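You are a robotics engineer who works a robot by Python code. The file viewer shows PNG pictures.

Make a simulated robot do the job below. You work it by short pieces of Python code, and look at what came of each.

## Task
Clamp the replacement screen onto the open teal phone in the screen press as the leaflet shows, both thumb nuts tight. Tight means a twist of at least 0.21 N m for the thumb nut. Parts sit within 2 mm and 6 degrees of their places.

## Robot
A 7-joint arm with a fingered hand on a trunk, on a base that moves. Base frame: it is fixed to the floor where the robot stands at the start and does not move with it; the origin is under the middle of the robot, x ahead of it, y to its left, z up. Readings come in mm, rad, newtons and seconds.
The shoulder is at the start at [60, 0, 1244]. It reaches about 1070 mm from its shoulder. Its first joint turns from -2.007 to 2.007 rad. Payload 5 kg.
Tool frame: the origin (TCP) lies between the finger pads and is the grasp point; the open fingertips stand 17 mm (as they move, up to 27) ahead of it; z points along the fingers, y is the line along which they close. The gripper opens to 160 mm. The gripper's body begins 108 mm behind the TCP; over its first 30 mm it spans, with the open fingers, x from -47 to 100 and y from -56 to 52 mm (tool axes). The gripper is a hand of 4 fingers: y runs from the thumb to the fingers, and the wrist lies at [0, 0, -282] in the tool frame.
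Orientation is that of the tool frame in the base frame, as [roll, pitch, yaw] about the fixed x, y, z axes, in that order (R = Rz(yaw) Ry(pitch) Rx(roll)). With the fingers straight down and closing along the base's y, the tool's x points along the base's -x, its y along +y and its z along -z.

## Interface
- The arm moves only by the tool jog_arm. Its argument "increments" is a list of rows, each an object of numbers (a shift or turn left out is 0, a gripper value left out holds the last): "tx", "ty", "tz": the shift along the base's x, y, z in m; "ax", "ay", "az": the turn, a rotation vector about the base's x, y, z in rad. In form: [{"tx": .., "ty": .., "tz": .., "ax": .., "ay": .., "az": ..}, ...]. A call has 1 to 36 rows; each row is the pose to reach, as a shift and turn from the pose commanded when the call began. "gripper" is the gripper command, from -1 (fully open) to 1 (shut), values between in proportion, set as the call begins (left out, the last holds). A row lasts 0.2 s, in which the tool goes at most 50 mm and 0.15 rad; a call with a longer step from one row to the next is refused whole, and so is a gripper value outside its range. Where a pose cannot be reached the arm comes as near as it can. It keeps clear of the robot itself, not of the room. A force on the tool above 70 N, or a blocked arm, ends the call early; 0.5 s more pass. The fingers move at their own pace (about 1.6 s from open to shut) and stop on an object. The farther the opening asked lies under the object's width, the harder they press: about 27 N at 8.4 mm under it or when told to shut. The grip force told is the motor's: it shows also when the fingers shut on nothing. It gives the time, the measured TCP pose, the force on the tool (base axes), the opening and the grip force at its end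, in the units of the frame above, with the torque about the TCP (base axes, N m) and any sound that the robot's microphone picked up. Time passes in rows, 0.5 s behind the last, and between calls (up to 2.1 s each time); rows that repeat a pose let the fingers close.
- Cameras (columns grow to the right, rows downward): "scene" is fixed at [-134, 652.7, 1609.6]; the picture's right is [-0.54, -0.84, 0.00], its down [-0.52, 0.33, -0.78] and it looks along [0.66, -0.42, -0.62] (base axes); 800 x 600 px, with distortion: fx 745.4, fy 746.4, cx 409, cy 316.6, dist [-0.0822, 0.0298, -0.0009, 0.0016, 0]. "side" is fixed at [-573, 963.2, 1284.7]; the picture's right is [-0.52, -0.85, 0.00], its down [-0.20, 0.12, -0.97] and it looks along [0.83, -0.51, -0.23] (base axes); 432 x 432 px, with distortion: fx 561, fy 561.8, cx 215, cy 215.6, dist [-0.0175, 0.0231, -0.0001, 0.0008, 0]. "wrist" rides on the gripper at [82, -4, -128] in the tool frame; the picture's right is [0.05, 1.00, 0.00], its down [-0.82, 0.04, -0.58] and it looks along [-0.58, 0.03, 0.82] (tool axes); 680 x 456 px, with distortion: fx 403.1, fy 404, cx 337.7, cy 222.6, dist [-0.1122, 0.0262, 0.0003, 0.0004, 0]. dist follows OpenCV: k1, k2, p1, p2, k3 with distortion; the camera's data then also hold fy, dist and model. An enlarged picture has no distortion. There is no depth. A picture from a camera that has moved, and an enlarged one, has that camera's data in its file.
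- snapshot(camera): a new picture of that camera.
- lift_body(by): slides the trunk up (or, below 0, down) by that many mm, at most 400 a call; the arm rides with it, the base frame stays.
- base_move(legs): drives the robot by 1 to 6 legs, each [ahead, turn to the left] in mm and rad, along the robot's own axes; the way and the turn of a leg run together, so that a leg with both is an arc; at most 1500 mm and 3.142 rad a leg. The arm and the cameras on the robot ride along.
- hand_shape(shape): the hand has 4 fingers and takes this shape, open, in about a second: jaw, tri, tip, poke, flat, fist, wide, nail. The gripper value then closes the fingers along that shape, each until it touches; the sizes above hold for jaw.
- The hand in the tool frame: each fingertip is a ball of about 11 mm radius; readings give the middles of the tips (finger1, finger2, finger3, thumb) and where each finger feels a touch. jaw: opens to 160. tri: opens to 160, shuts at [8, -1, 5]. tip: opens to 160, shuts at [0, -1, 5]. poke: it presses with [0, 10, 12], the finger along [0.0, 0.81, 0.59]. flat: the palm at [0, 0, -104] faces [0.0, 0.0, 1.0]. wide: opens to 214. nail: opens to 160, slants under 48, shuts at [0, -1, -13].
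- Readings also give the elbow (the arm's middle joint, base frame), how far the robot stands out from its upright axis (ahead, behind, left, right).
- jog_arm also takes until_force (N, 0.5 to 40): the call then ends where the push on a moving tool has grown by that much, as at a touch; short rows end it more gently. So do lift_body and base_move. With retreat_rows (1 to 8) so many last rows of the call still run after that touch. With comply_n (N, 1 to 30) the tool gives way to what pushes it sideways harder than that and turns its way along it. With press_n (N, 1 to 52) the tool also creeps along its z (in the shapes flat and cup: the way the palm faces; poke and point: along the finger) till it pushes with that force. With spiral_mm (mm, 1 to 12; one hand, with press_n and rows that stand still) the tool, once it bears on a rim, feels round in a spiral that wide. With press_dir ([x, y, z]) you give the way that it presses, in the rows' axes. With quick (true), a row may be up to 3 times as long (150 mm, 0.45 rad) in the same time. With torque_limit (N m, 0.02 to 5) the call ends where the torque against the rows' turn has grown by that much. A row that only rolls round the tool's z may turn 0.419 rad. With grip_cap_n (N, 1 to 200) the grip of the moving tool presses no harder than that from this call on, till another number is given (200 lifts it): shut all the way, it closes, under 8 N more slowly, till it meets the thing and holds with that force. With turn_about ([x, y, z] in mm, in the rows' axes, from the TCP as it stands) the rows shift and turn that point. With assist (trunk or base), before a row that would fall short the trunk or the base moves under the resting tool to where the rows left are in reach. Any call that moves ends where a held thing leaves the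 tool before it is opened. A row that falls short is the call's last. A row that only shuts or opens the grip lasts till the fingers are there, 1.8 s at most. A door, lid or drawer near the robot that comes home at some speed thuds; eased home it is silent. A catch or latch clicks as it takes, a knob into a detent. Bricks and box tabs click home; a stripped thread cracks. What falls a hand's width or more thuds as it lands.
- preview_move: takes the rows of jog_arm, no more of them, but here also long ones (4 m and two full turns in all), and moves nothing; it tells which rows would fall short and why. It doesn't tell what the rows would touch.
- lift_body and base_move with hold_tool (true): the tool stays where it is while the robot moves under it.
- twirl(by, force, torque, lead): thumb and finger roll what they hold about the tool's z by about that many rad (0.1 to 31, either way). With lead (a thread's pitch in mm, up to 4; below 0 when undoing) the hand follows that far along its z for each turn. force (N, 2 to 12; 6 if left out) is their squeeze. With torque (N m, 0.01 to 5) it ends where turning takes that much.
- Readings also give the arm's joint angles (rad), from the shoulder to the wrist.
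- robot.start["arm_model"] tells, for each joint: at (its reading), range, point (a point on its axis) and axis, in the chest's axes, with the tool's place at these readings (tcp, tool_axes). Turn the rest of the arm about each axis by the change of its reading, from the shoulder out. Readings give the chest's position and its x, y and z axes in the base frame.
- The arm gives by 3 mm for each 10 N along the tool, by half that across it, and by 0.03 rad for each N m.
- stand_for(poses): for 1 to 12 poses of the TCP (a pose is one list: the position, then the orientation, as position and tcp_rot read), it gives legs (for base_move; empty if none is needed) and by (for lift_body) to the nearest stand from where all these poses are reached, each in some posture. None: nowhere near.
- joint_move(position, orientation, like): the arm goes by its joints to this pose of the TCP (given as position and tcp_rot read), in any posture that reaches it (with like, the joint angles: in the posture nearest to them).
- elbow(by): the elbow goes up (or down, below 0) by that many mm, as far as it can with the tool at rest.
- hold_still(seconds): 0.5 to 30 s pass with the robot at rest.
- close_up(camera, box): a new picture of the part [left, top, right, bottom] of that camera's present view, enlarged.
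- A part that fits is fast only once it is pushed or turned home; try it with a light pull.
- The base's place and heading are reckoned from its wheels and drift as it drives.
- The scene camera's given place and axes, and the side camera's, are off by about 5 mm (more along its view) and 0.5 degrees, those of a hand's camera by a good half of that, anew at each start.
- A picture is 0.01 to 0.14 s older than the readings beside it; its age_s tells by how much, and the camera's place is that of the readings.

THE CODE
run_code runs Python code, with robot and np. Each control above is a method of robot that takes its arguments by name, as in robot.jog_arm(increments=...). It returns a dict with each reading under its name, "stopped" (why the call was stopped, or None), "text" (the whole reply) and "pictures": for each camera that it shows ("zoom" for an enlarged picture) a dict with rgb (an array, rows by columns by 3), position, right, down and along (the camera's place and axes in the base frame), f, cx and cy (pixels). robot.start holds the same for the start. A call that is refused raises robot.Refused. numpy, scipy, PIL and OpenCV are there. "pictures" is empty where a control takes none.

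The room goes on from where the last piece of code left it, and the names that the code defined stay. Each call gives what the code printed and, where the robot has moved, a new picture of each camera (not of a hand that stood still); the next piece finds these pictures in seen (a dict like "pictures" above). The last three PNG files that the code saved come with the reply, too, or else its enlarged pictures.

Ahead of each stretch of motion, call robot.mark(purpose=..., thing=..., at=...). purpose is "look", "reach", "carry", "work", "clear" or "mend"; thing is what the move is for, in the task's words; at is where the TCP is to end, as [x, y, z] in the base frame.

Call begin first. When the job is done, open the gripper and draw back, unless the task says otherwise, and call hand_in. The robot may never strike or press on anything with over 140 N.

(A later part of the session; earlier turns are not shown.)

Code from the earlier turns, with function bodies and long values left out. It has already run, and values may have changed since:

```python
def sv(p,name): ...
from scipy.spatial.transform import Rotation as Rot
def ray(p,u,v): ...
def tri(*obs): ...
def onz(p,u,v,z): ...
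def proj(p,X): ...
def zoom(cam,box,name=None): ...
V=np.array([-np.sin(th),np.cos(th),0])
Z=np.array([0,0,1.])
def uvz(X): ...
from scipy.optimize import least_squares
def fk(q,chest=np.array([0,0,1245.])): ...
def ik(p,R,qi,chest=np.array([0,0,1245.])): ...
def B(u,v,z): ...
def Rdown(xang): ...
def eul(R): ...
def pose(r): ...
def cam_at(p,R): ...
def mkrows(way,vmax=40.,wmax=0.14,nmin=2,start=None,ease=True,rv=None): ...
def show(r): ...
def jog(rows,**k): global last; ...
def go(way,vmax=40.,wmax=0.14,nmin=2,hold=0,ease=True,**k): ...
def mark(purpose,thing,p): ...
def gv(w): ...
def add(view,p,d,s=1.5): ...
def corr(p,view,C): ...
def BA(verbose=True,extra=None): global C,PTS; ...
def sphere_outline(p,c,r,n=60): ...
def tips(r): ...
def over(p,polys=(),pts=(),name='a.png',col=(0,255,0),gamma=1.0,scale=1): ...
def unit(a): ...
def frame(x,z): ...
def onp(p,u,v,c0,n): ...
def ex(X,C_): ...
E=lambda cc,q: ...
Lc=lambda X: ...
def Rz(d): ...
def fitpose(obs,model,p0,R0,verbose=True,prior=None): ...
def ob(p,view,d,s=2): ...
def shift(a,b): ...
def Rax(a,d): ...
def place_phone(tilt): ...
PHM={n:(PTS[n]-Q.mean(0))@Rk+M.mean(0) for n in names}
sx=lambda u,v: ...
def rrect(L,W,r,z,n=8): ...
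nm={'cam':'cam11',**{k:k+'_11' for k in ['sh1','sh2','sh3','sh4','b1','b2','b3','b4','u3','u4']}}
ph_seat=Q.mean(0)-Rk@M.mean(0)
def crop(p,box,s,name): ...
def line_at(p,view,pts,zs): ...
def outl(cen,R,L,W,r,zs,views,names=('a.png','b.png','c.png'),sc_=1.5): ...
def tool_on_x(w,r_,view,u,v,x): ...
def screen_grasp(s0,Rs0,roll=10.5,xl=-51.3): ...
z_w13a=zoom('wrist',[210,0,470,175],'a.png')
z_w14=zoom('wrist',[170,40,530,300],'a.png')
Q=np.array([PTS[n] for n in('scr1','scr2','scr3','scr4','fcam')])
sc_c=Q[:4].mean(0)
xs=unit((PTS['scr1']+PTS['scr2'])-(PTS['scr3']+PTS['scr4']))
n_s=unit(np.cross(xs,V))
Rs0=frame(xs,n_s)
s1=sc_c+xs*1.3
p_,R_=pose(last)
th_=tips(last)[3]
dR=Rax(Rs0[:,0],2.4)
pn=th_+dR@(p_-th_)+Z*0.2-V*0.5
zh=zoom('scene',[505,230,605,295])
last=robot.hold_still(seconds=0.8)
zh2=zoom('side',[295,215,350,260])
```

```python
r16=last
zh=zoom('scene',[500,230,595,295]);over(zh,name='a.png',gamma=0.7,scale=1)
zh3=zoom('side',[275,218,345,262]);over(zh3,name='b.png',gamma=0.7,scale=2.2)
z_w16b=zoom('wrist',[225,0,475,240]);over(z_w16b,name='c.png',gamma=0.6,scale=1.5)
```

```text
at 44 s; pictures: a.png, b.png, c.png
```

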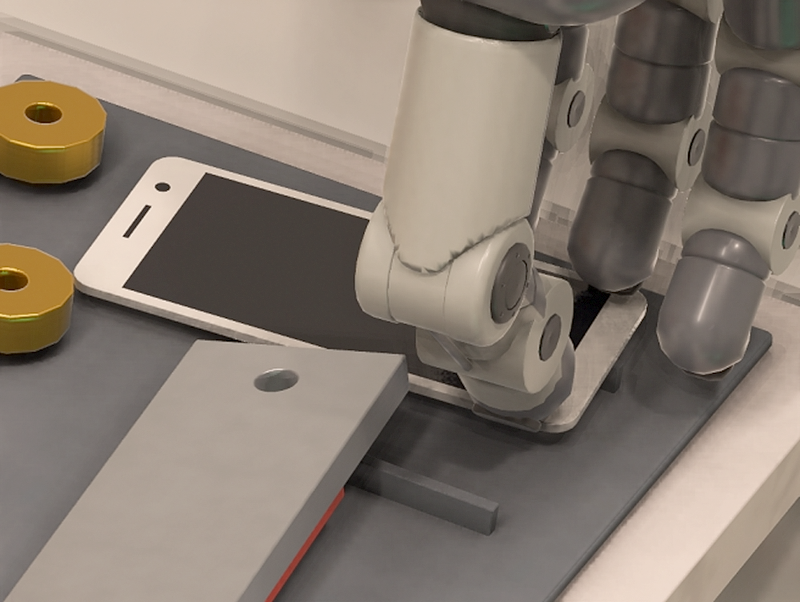

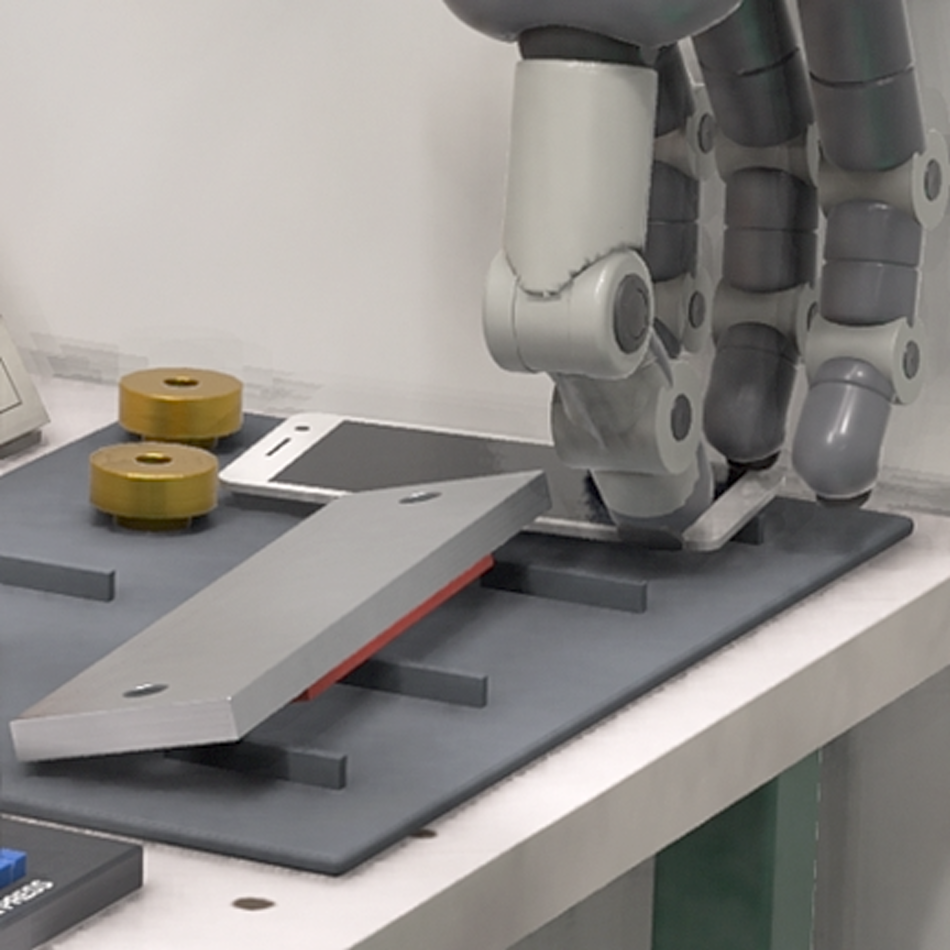

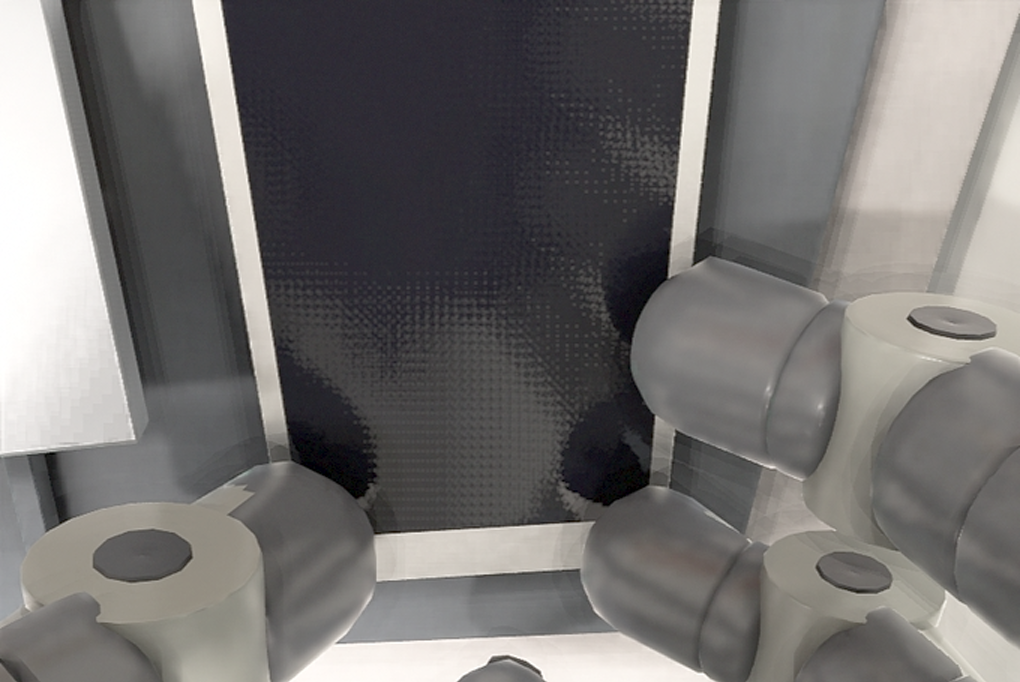

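```python
SM={n:(PTS[n]-s1)@Rs0 for n in('scr1','scr2','scr3','scr4','fcam')};print(SM)
SM={'scr1':np.array([48.5,-24.9,0]),'scr2':np.array([48.5,24.9,0]),'scr3':np.array([-51.1,24.9,0]),'scr4':np.array([-51.1,-24.9,0]),'fcam':np.array([55.1,-15.2,0])}
def fit2(pts,lines,model,p0,R0,prior=None):
    def f(x):
        R=Rot.from_rotvec(x[3:]).as_matrix()@R0;p=p0+x[:3]
        out=[(proj(c,p+R@model[n])[0]-(u,v))/s for c,n,u,v,s in pts]
        for c,a,b,u,v,s in lines:
            A,B_=proj(c,[p+R@model[a],p+R@model[b]]);d=unit(B_-A);out.append([(d[0]*(v-A[1])-d[1]*(u-A[0]))/s])
        if prior is not None: out.append(x/prior)
        return np.concatenate(out)
    s=least_squares(f,np.zeros(6));print('res',s.fun.round(1))
    return p0+s.x[:3],Rot.from_rotvec(s.x[3:]).as_matrix()@R0
def ln(p,view,L,k=1,s=1.5): c=corr(p,view,C);return [(c,a,b,u/k,v/k,s) for a,b,qs in L for u,v in qs]
def dv(d,k): return {n:(u/k,v/k) for n,(u,v) in d.items()}
pts_=ob(zh,'scene',dict(scr1=(206,173),scr2=(123,287),fcam=(162,187)))+ob(zh3,'side',dv(dict(scr1=(344,421),scr2=(271,480),fcam=(302,428)),2.2),1)
LW=[('scr2','scr3',[(221,0),(289,455)]),('scr1','scr4',[(692,0),(653,480)]),('scr3','scr4',[(380,533),(590,521)])]
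ps,Rs=fit2(pts_,ln(z_w16b,'w16',LW,1.5),SM,s1,Rs0)
print(uvz(ps),uvz(Rs.T))
p_,R_=pose(last);Tp=R_.T@(ps-p_);TR=R_.T@Rs;print(Tp,TR)
for t in [[25.5, 27.1, 16.6],[1.0, -26.9, 15.9]]+last['fingertips']: print((np.array(t)-Tp)@TR)
print('corners z',uvz(ps+np.array([[60,28,0],[60,-28,0],[-60,28,0],[-60,-28,0]])@Rs.T))
```

```text
{'scr1': array([ 48.65, -24.69,  -0.05]), 'scr2': array([48.43, 24.69,  0.05]), 'scr3': array([-51.09,  25.03,   0.12]), 'scr4': array([-51.2 , -25.03,  -0.12]), 'fcam': array([ 55.32, -15.02,   0.08])}
res [-0.1  0.2 -0.2  0.1  0.8  0.4 -0.1 -0.8 -2.   0.   0.4 -0.1  0.2  1.5 -0.3 -1.1 -0.8  0. ]
[ 574.59 -476.16  815.33] [[ 1.    0.08 -0.02]
 [-0.08  1.   -0.06]
 [ 0.01  0.06  1.  ]]
[49.79 -1.26 10.15] [[ 0.99 -0.08 -0.07]
 [-0.08 -0.99  0.08]
 [-0.08 -0.07 -0.99]]
[-26.86 -26.61  -2.51]
[-46.93  29.17  -4.26]
[-21.77 -26.94   8.68]
[-50.88 -21.97  10.77]
[-79.38  -0.15  11.41]
[-46.49  28.79   9.41]
corners z [[ 632.18 -443.6   812.68]
 [ 636.61 -499.33  816.01]
 [ 512.57 -452.99  814.66]
 [ 516.99 -508.71  817.99]]
at 44 s; pictures: none, as the robot has not moved
```

```python
p_,R_=pose(last)
mark('carry','replacement screen',B(570,-146,830))
rows=[mkrows([(p_+Z*h-V*h*0.15,R_)],nmin=1,ease=False)[-1] for h in (1,3,6,9,11,11,11)]
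r=jog(rows)
r17=last
z_w17=zoom('wrist',[225,0,475,240]);over(z_w17,name='c.png',gamma=0.6,scale=1.5)
zh=zoom('scene',[500,225,595,290]);over(zh,name='a.png',gamma=0.7,scale=1)
zh3=zoom('side',[275,214,345,258]);over(zh3,name='b.png',gamma=0.7,scale=2.2)
```

```text
t 45.3 stop None uvz [ 525.48 -478.65  841.6 ] xang -0.58 zaxis [ -83. -137. -987.] F [ 0.51 -0.34 -0.7 ] M [-0.02  0.   -0.01] w 29.2 ff 10.0
   mean force: [0.07, -0.08, -0.27]
   fingertips: [[29.5, 29.0, 6.0], [0.3, 25.4, 4.9], [-29.9, 6.0, 4.9], [0.5, -25.5, 2.3]]
   touch: [[24.9, 26.8, 18.1], -, -, [5.4, -26.9, 15.2]]
   joint angles: [-0.218, 1.11, -0.721, 1.703, 0.679, 0.74, 0.049]
   joints allow a turn about the tool's z of: [3.491, -4.363]
   robot x, y, heading: [89.3, 0.9, 0.004]
at 45 s; pictures: scene, wrist, side, c.png, a.png, b.png
```

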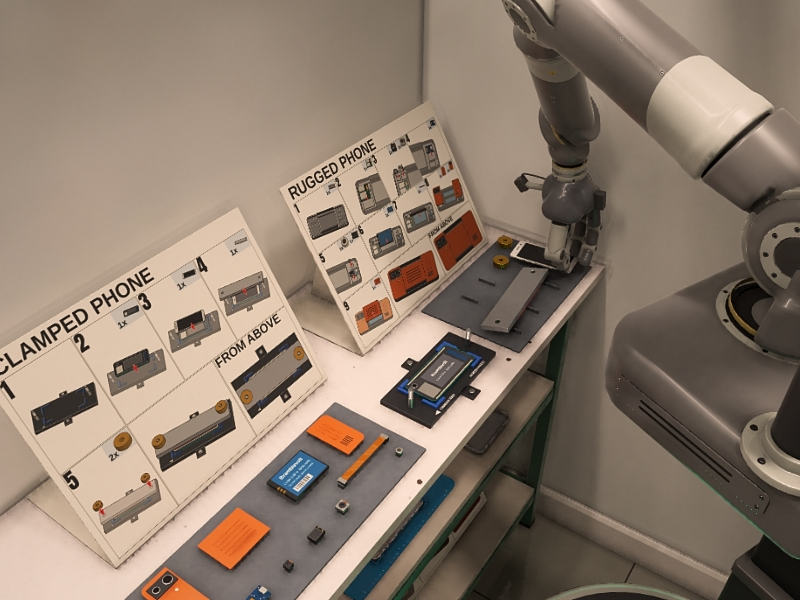

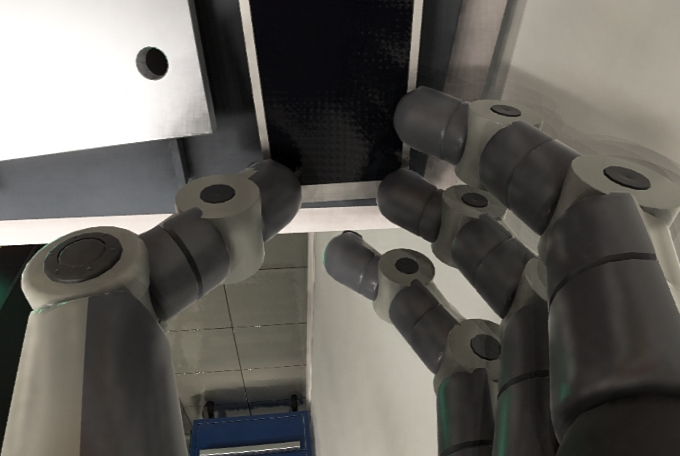

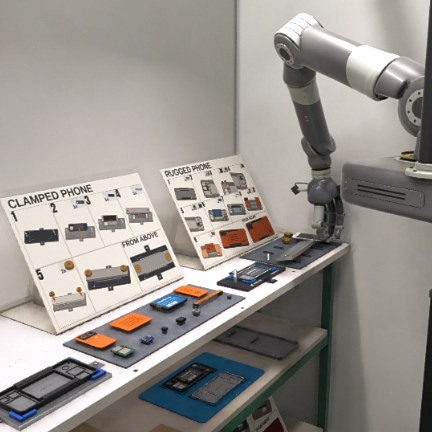

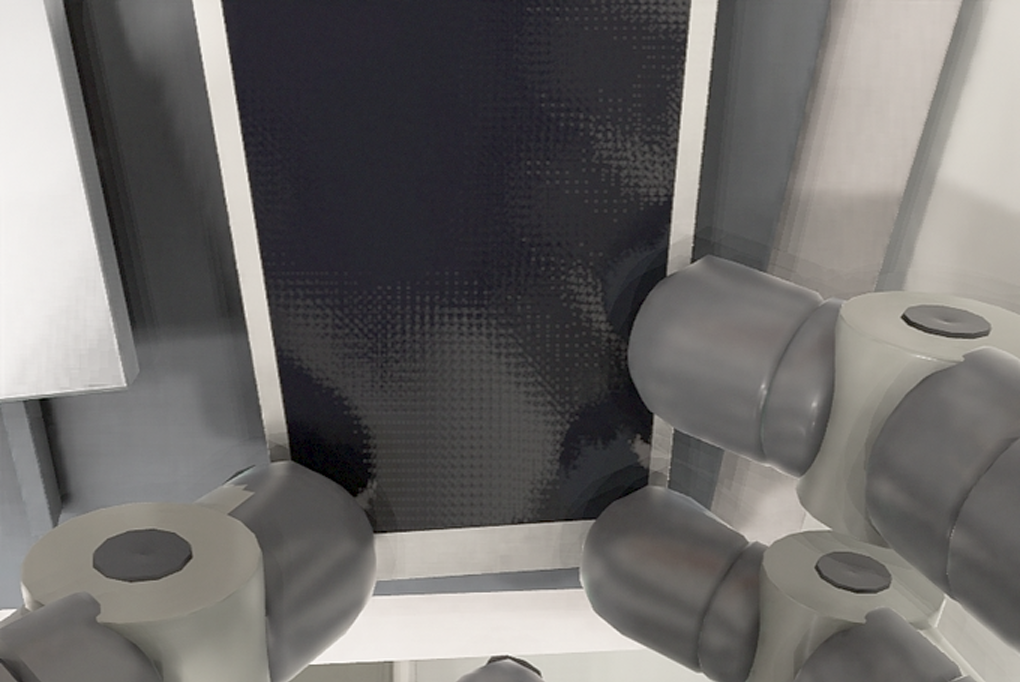

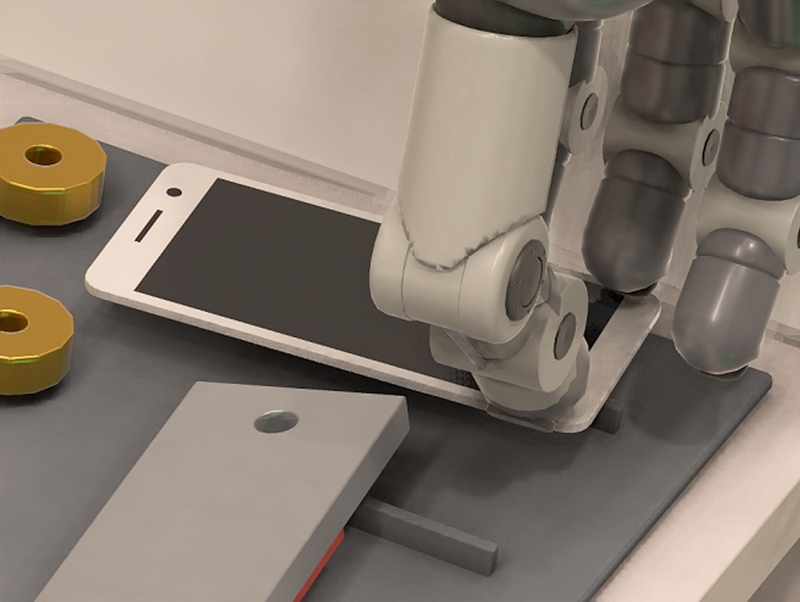

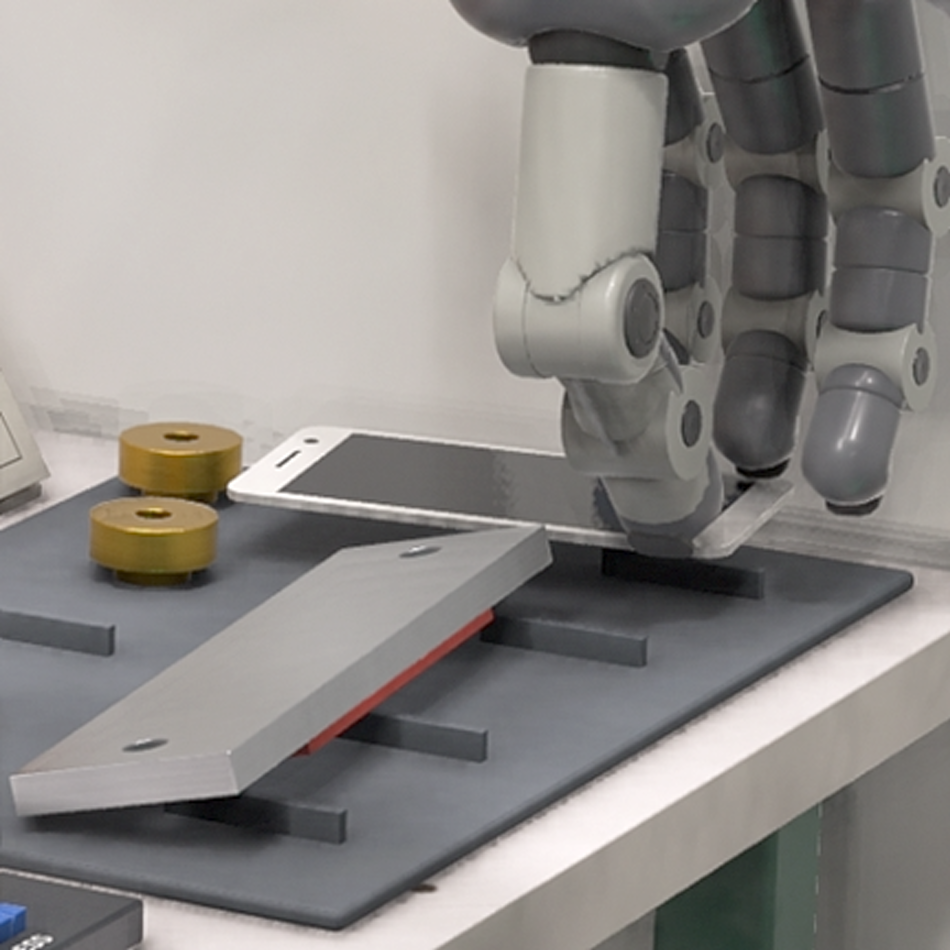

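```python
pts_=ob(zh,'scene',dict(scr1=(217,178),scr2=(134,291),fcam=(174,191)))+ob(zh3,'side',dv(dict(scr1=(352,433),scr2=(280,491),fcam=(311,441)),2.2),1)
LW=[('scr2','scr3',[(221,0),(289,455)]),('scr1','scr4',[(690,0),(651,480)]),('scr3','scr4',[(380,532),(590,520)])]
ps,Rs=fit2(pts_,ln(z_w17,'w17',LW,1.5),SM,ps+Z*11,Rs)
p_,R_=pose(last);Tp=R_.T@(ps-p_);TR=R_.T@Rs;print(Tp,TR)
seat=np.r_[ph_seat[:2]+ (B(0.1,0,0))[:2],820.8];sdir=unit(B(0.006,1,0));Rseat=frame(sdir,Z)
Rt=Rseat@TR.T;pt=seat-Rt@Tp;print(uvz(pt),uvz(Rt.T))
way=[(p_+Z*20+V*4,R_),(B(530,-425,882),Rz(-72)@Rt),(B(552,-270,888),Rz(-28)@Rt),(pt+sdir*6+Z*50,Rz(-2)@Rt),(pt+sdir*12+Z*32,Rt)]
rows=mkrows(way,vmax=[9,25,30,25,10],wmax=0.1);print(len(rows),robot.preview_move(increments=rows)['text'])
mark('carry','replacement screen',pt)
r=jog(rows+[rows[-1]])
r18=last
z_w18=zoom('wrist',[200,0,480,280]);over(z_w18,name='c.png',gamma=0.6,scale=1.5)
z_s18=zoom('scene',[380,310,510,425]);over(z_s18,name='a.png',gamma=0.7,scale=1.3)
z_d18=zoom('side',[215,230,295,295]);over(z_d18,name='b.png',gamma=0.7,scale=2.2)
```

```text
res [ 0.2  0.1  0.1  0.1  0.5  0.7  0.  -0.6 -2.2  0.1  0.  -0.5  0.2  1.5 -0.2 -1.2 -0.9  0.1]
[48.94 -3.54 12.01] [[ 0.99 -0.08 -0.08]
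 [-0.08 -0.99  0.08]
 [-0.09 -0.07 -0.99]]
[ 570.26 -144.85  836.88] [[ 0.09  0.99 -0.08]
 [ 0.99 -0.08  0.08]
 [ 0.07 -0.09 -0.99]]
21 every row is in reach
fingertips at the last pose, as now bent (base frame): [[591.0, 152.0, 862.0], [598.0, 122.0, 865.0], [590.0, 88.0, 866.0], [551.0, 106.0, 864.0]]
t 49.9 stop None uvz [ 570.63 -130.81  866.  ] xang 84.50 zaxis [  70.  -80. -994.] F [-0.68 -1.01 -1.  ] M [ 0.01 -0.02  0.  ] w 29.2 ff 9.7
   fingertips: [[29.5, 29.0, 6.0], [0.3, 25.4, 4.9], [-29.9, 6.0, 4.9], [0.5, -25.5, 2.3]]
   touch: [[24.6, 27.2, 18.6], -, -, [5.9, -26.9, 15.1]]
   joint angles: [-0.56, 0.717, -0.274, 2.189, 0.466, 0.237, -0.543]
   joints allow a turn about the tool's z of: [4.538, -3.84]
   robot x, y, heading: [89.3, 0.9, 0.004]
at 50 s; pictures: scene, wrist, side, c.png, a.png, b.png
```

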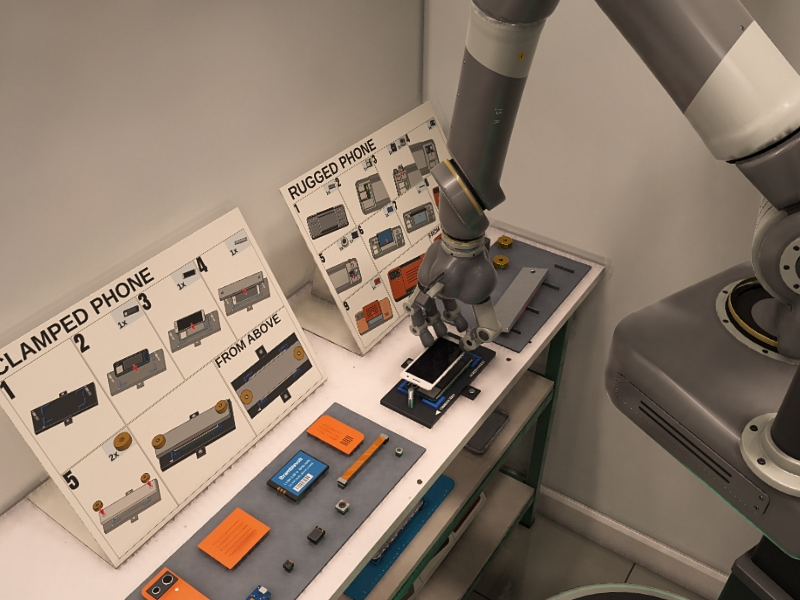

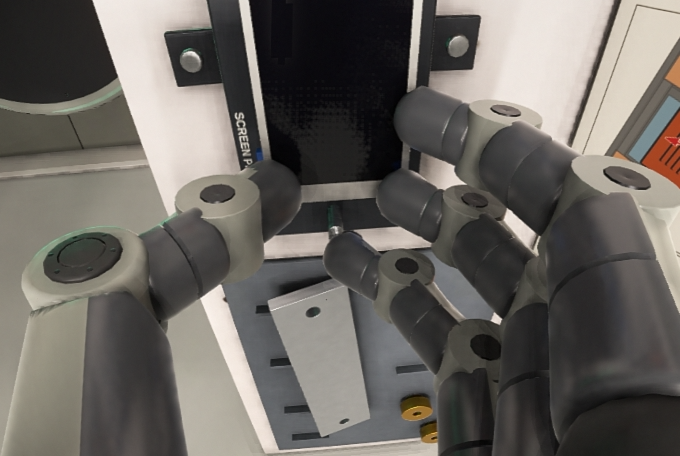

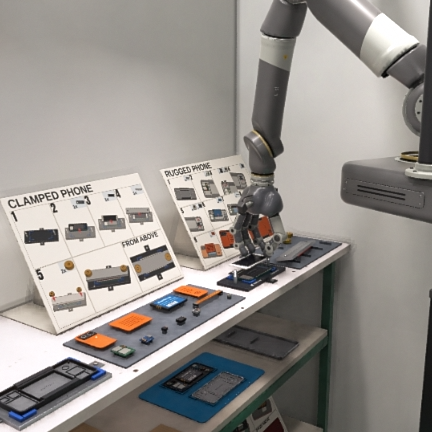

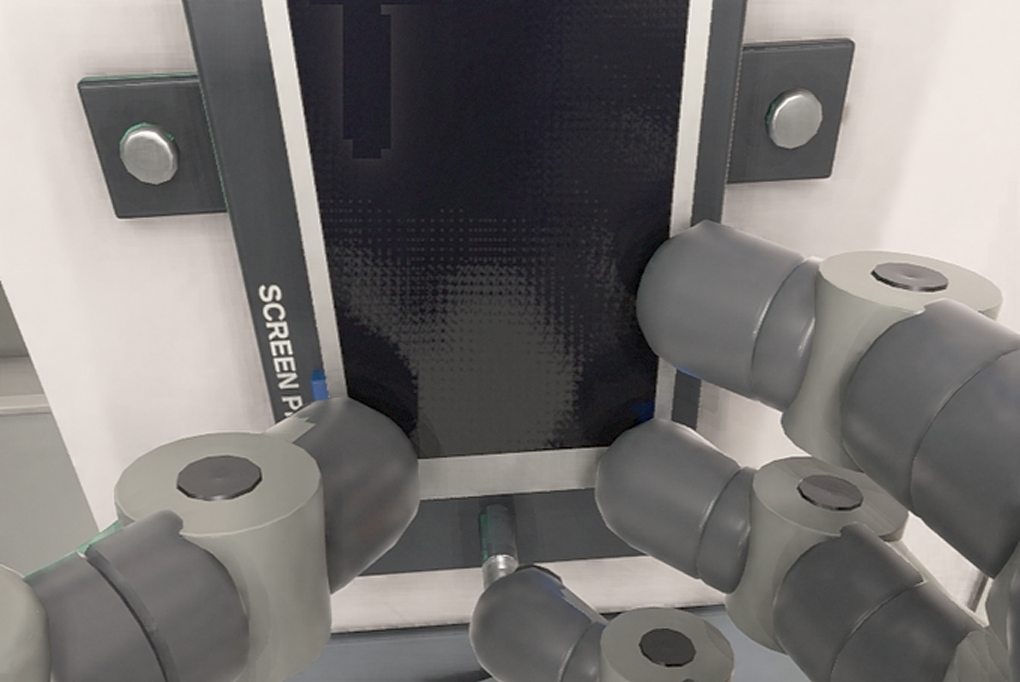

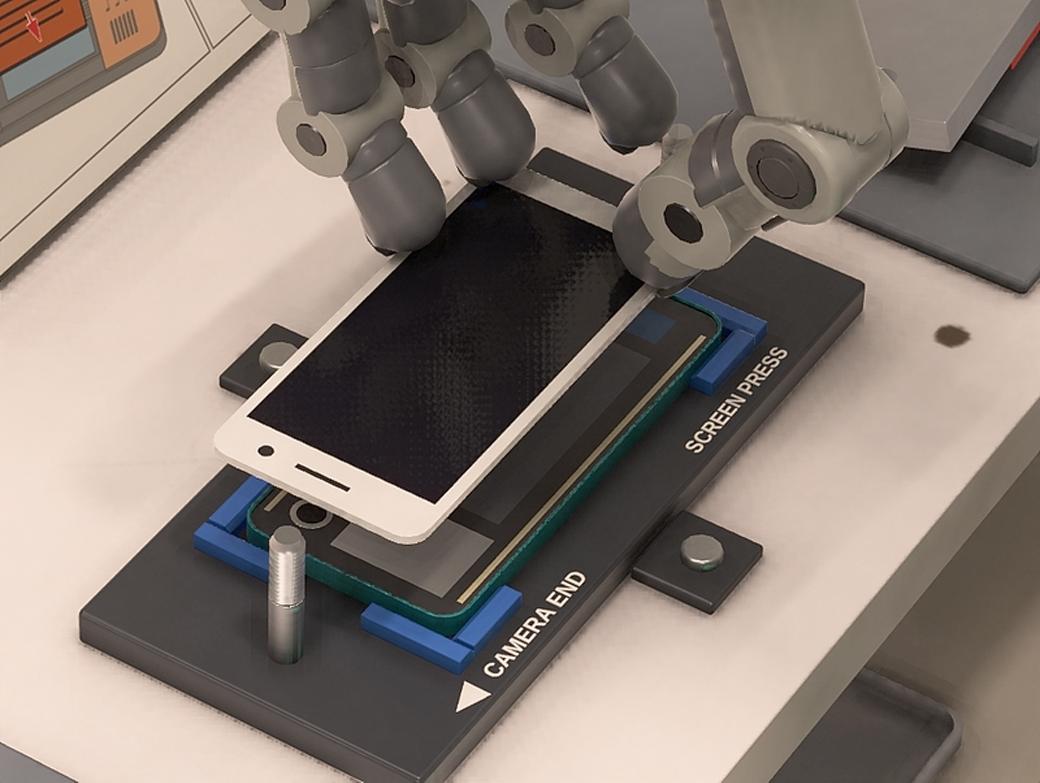

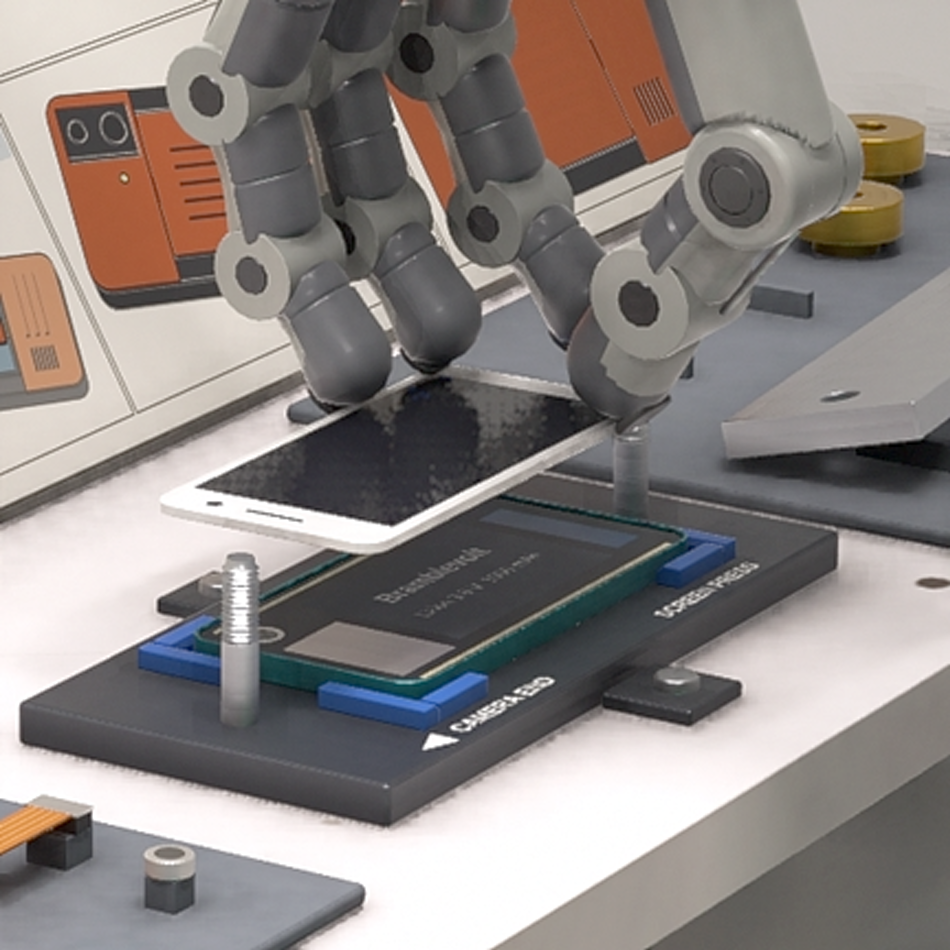

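```python
w18=seen['wrist']
z_w18b=zoom('wrist',[230,260,450,455])
add('w18',z_w18,dv(dict(scrN=(147,155),scrF=(796,120)),1.5),1.2)
add('w18',w18,dict(nutB=(416.5,412.5)),0.7)
BA(verbose=False,extra=ex)
print(C['w18'][:3],np.degrees(C['w18'][3:]))
def seat_phone():
    Q=np.array([PTS[v] for v in nm.values()]);M=np.array([PHM[k] for k in nm])
    Rk=Rot.align_vectors(Q-Q.mean(0),M-M.mean(0))[0].as_matrix();return Q.mean(0)-Rk@M.mean(0),Rk
ph_seat,Rk=seat_phone();print('phone',uvz(ph_seat),uvz(Rk[:,0]),'studs',uvz(PTS['studR']),uvz(PTS['studL']))
pts_=ob(z_s18,'scene',dv(dict(scr1=(247,417),scr2=(436,503),fcam=(265,451)),1.3),1.5)+ob(z_d18,'side',dv(dict(scr1=(197,486),scr2=(391,526),fcam=(214,504)),2.2),1)
LW=[('scr2','scr3',[(287,0),(345,395)]),('scr1','scr4',[(688,0),(656,415)]),('scr3','scr4',[(420,459),(603,448)])]
ps,Rs=fit2(pts_,ln(z_w18,'w18',LW,1.5),SM,seat+sdir*12+Z*32,Rseat)
print(uvz(ps),uvz(Rs.T)*1000)
p_,R_=pose(last);Tp=R_.T@(ps-p_);TR=R_.T@Rs;print(Tp,TR);print(uvz(tips(last)))
for z,v,n,s in ((z_s18,'scene','a.png',1.3),(z_d18,'side','b.png',2.2)):
    c=corr(z,v,C);over(c,[sphere_outline(c,t,10) for t in tips(last)]+[proj(c,ps+rrect(121.3,56,6,h)@Rs.T) for h in (0,-2.5)]+[proj(c,ph_seat+rrect(124.4,58.8,7,0)@Rk.T)],proj(c,tips(last)),n,gamma=0.7,scale=s)
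sv(z_w18b,'c.png')
```

```text
[0.34 0.56 0.14] [-0.01 -0.04  0.05]
phone [571.64 -97.18 817.65] [0. 1. 0.] studs [ 571.3  -180.9   847.01] [572.57 -12.96 847.01]
res [-0.1 -0.4 -0.2  0.2  0.7 -0.5 -2.2  0.8  0.8  0.3 -0.1 -0.2 -0.9  0.7  0.3 -0.7 -0.6  0.2]
[573.08 -83.9  851.89] [[  10.43  999.89  -10.53]
 [-999.93   10.49    6.24]
 [   6.35   10.47  999.93]]
[47.83 -2.86 10.46] [[ 0.99 -0.09 -0.06]
 [-0.08 -0.99  0.08]
 [-0.07 -0.08 -0.99]]
[[ 602.66 -104.61  860.12]
 [ 596.22 -133.19  863.07]
 [ 574.07 -161.42  863.77]
 [ 545.51 -128.21  861.71]]
at 50 s; pictures: a.png, b.png, c.png
```

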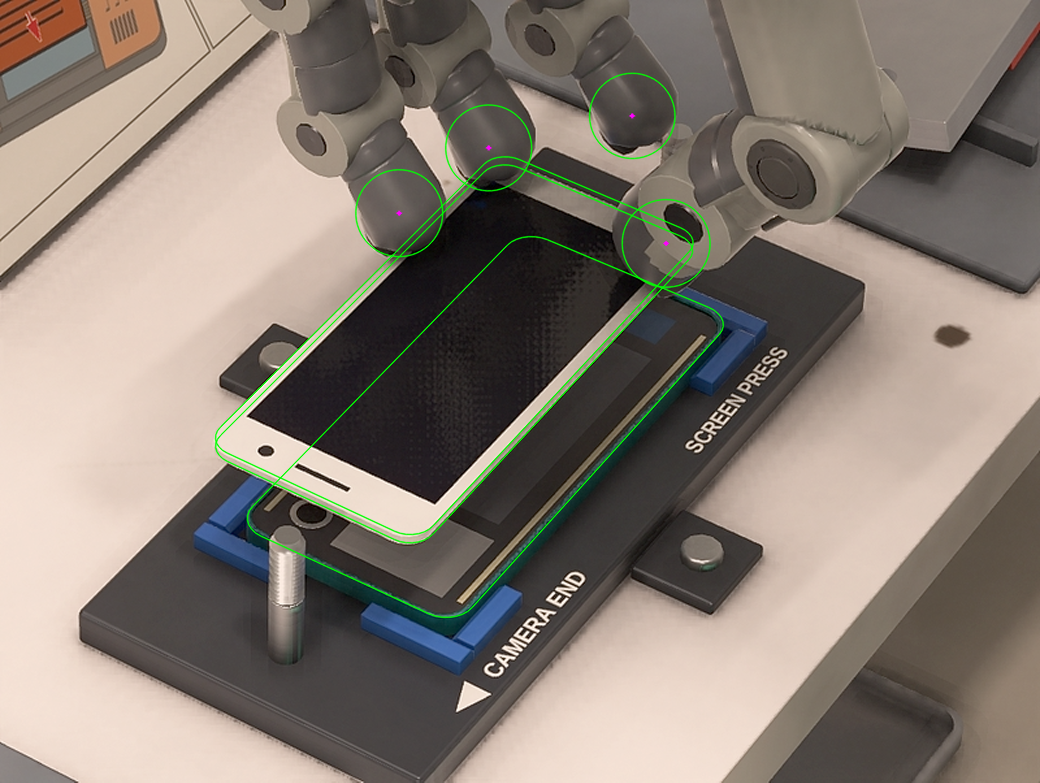

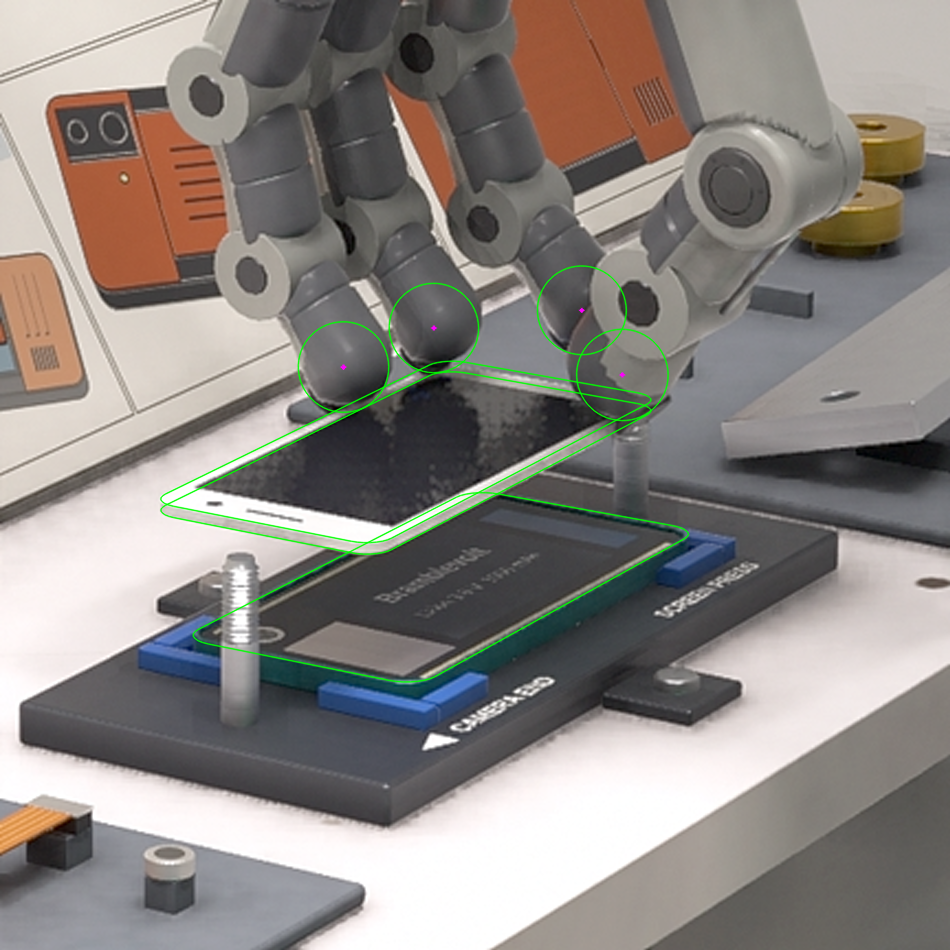

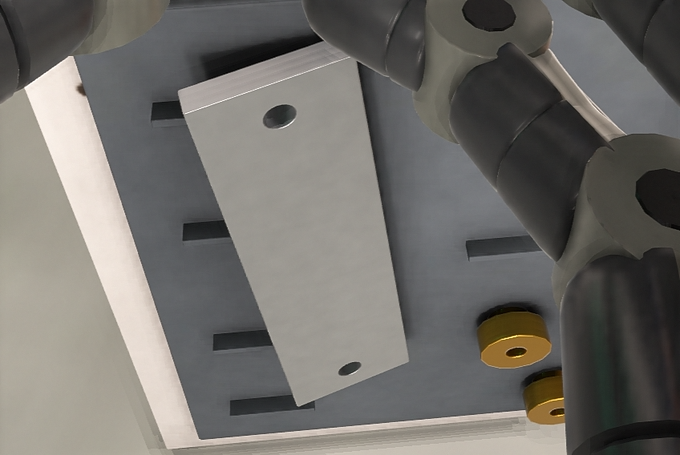

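```python
seat=np.r_[ph_seat[:2],820.8];sdir=unit(B(0.005,1,0));Rseat=frame(sdir,Z)
Rt=Rseat@TR.T;pt=seat-Rt@Tp
tg=pt+sdir*9.5+Z*2.2
print(uvz(tg-p_))
rows=[mkrows([(tg+Z*h+sdir*h*0.05,Rt)],nmin=1,ease=False)[-1] for h in (25,19,13,8,4,1.5,0)]
r=jog(rows,until_force=2)
r19=last
z_w19=zoom('wrist',[200,0,480,280]);over(z_w19,name='c.png',gamma=0.6,scale=1.5)
z_s19=zoom('scene',[385,325,500,420]);over(z_s19,name='a.png',gamma=0.7,scale=1.3)
z_d19=zoom('side',[215,240,290,295]);over(z_d19,name='b.png',gamma=0.7,scale=2.2)
```

```text
[ -1.22  -3.93 -29.4 ]
t 51.7 stop None uvz [ 568.17 -135.52  839.5 ] xang 84.96 zaxis [  76.  -73. -994.] F [0.11 0.72 0.1 ] M [-0.07 -0.04  0.01] w 29.2 ff 6.4
   fingertips: [[29.5, 29.0, 6.0], [0.3, 25.4, 4.9], [-29.9, 6.0, 4.9], [0.5, -25.5, 2.3]]
   touch: [[24.7, 27.6, 17.4], -, [-39.8, 5.7, 4.7], [5.1, -26.5, 15.0]]
   joint angles: [-0.471, 0.78, -0.192, 2.176, 0.494, 0.148, -0.562]
   joints allow a turn about the tool's z of: [4.538, -4.014]
   robot x, y, heading: [89.3, 0.9, 0.004]
at 52 s; pictures: scene, wrist, side, c.png, a.png, b.png
```

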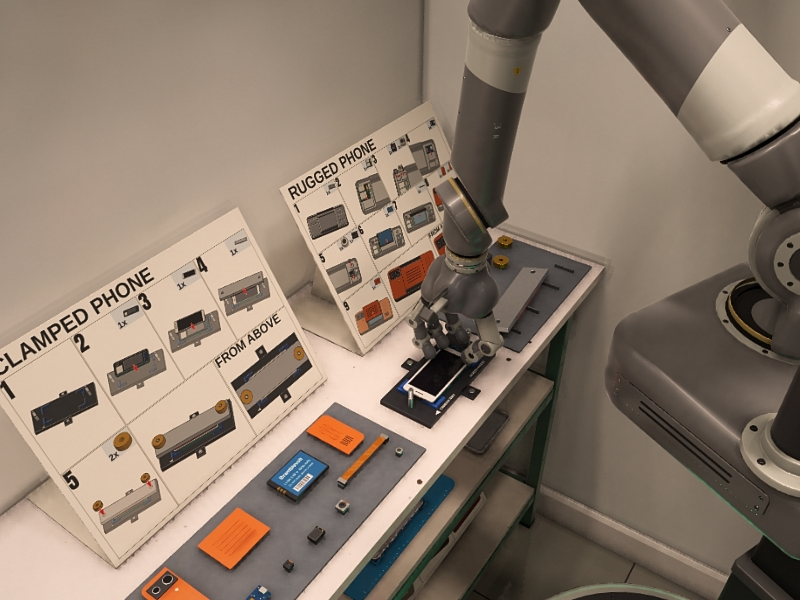

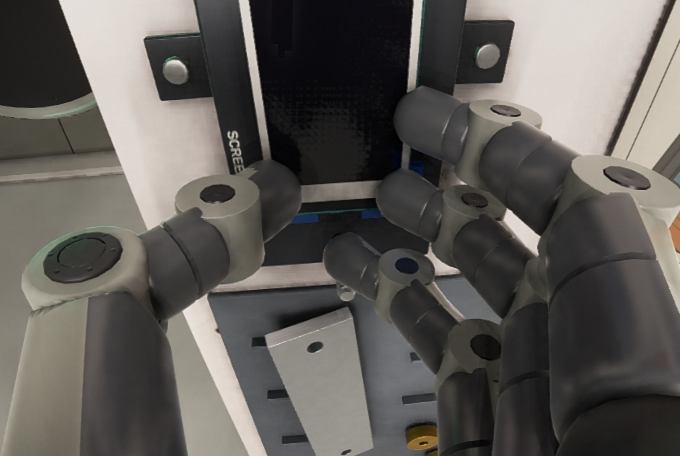

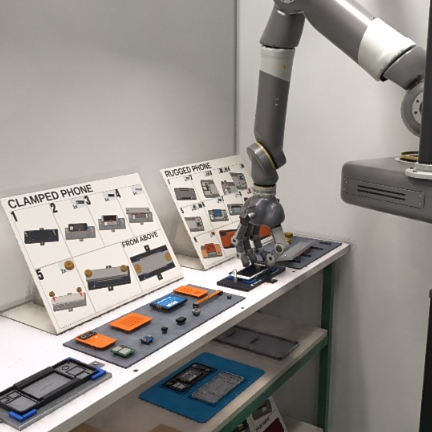

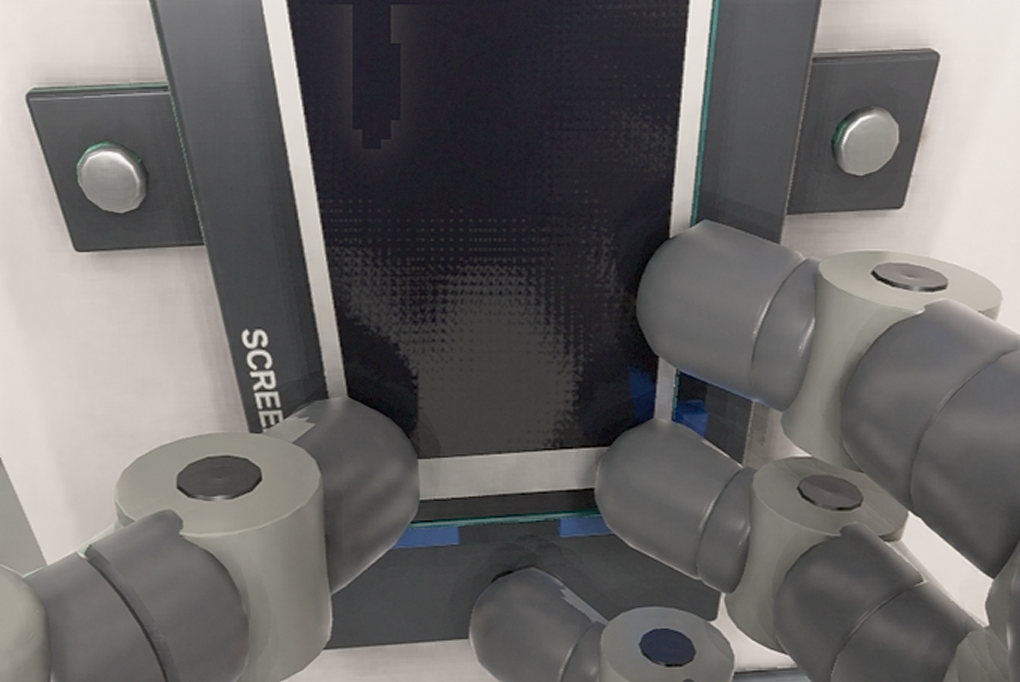

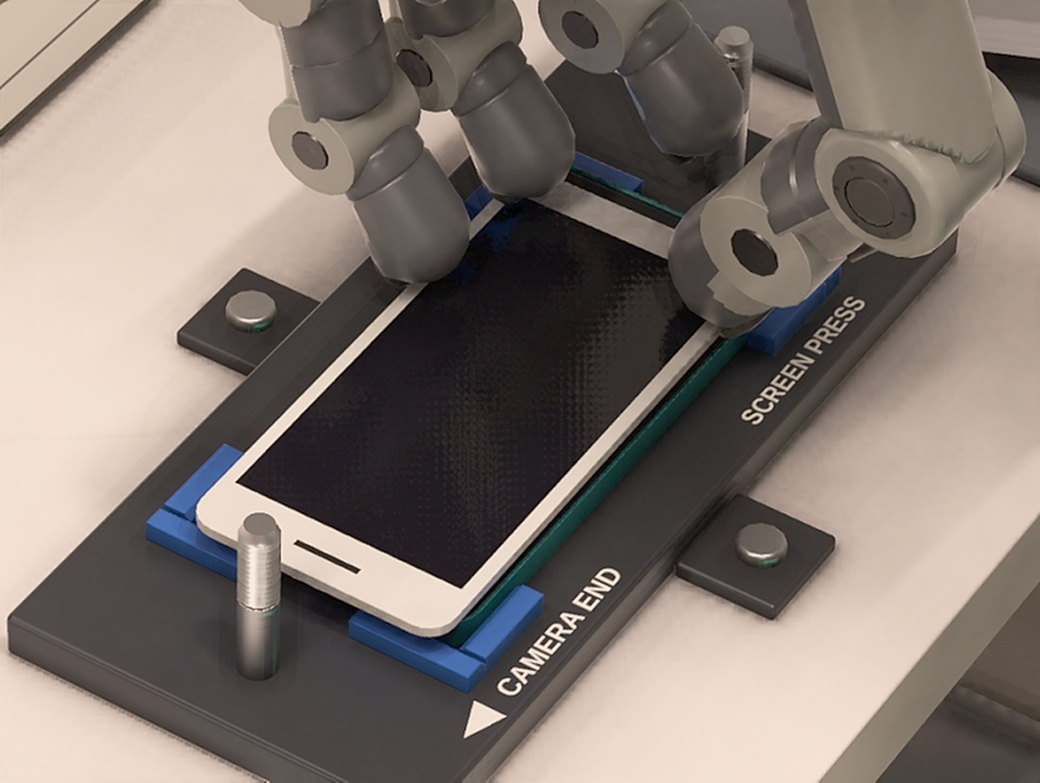

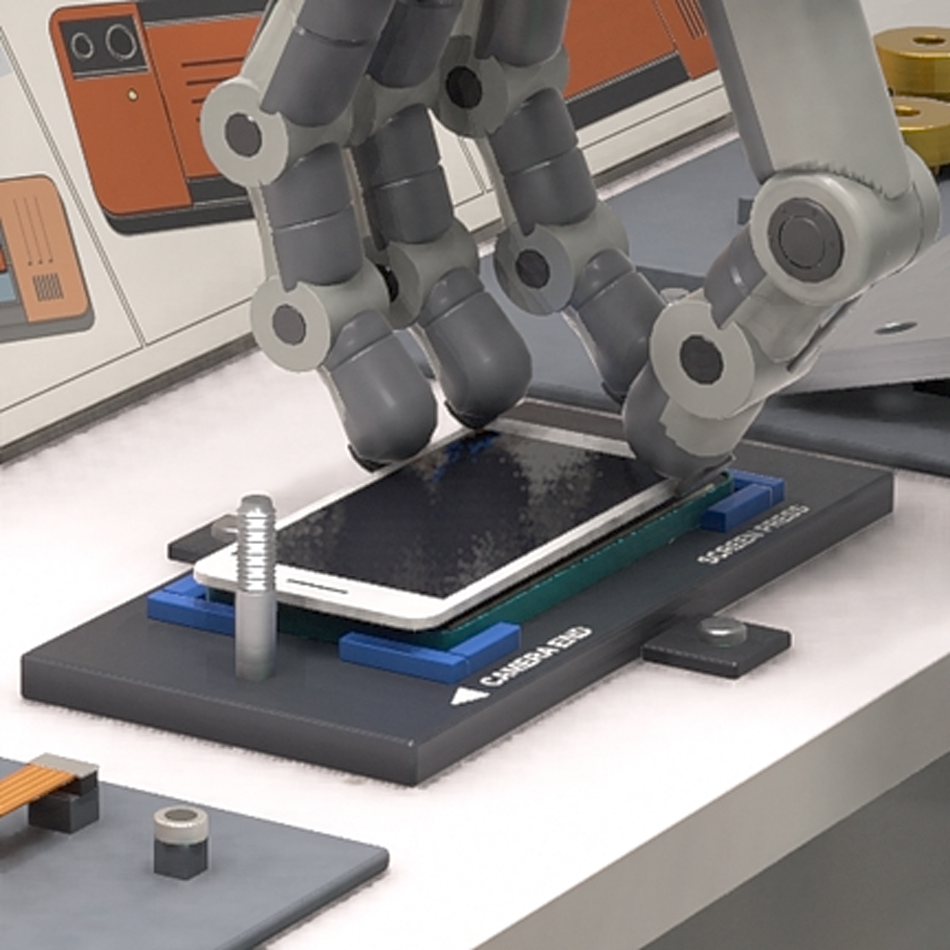

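```python
def local_cam(view,obs):
    """per-view correction from known points; obs: list of (pic,name,u,v,sigma)"""
    sg=np.array([.7]*3+[.0015]*3)
    def f(x):
        C[view]=x*sg
        return np.concatenate([x]+[(proj(corr(p,view,C),PTS[n])[0]-(u,v))/s for p,n,u,v,s in obs])
    s=least_squares(f,np.zeros(6));C[view]=s.x*sg;print(view,C[view][:3],np.degrees(C[view][3:]),s.fun[6:].round(1))
local_cam('w19',[(z_w19,'scrN',110/1.5,179/1.5,1),(z_w19,'scrF',869/1.5,142/1.5,1),(seen['wrist'],'studR',346.5,295.5,.7)])
pts_=ob(z_s19,'scene',dv(dict(scr1=(235,486),scr2=(460,589)),1.3),1.5)+ob(z_d19,'side',dv(dict(scr2=(441,598)),2.2),1)
ps,Rs=fit2(pts_,ln(z_w19,'w19',LW,1.5),SM,seat+sdir*9+Z*2,Rseat)
print(uvz(ps),uvz(ps-seat),uvz(Rs.T)*1000)
for z,v,n,s in ((z_s19,'scene','a.png',1.3),(z_d19,'side','b.png',2.2),(z_w19,'w19','c.png',1.5)):
    c=corr(z,v,C);over(c,[proj(c,ps+rrect(121.3,56,6,h)@Rs.T) for h in (0,)]+[proj(c,ph_seat+rrect(124.4,58.8,7,0)@Rseat.T)],[],n,gamma=0.7,scale=s)
```

```text
w19 [-0.22 -0.17 -0.25] [-0.02  0.02  0.01] [ 0.2 -0.1 -0.7 -0.2  0.4  0.4]
res [-0.6 -0.3 -0.  -0.2 -0.   0.6 -0.7  0.5  0.2 -0.5 -0.8  0.6]
[570.96 -88.45 823.77] [-0.69  8.73  2.97] [[   1.99  999.88  -15.47]
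 [-999.91    2.19   12.89]
 [  12.92   15.44  999.8 ]]
at 52 s; pictures: a.png, b.png, c.png
```

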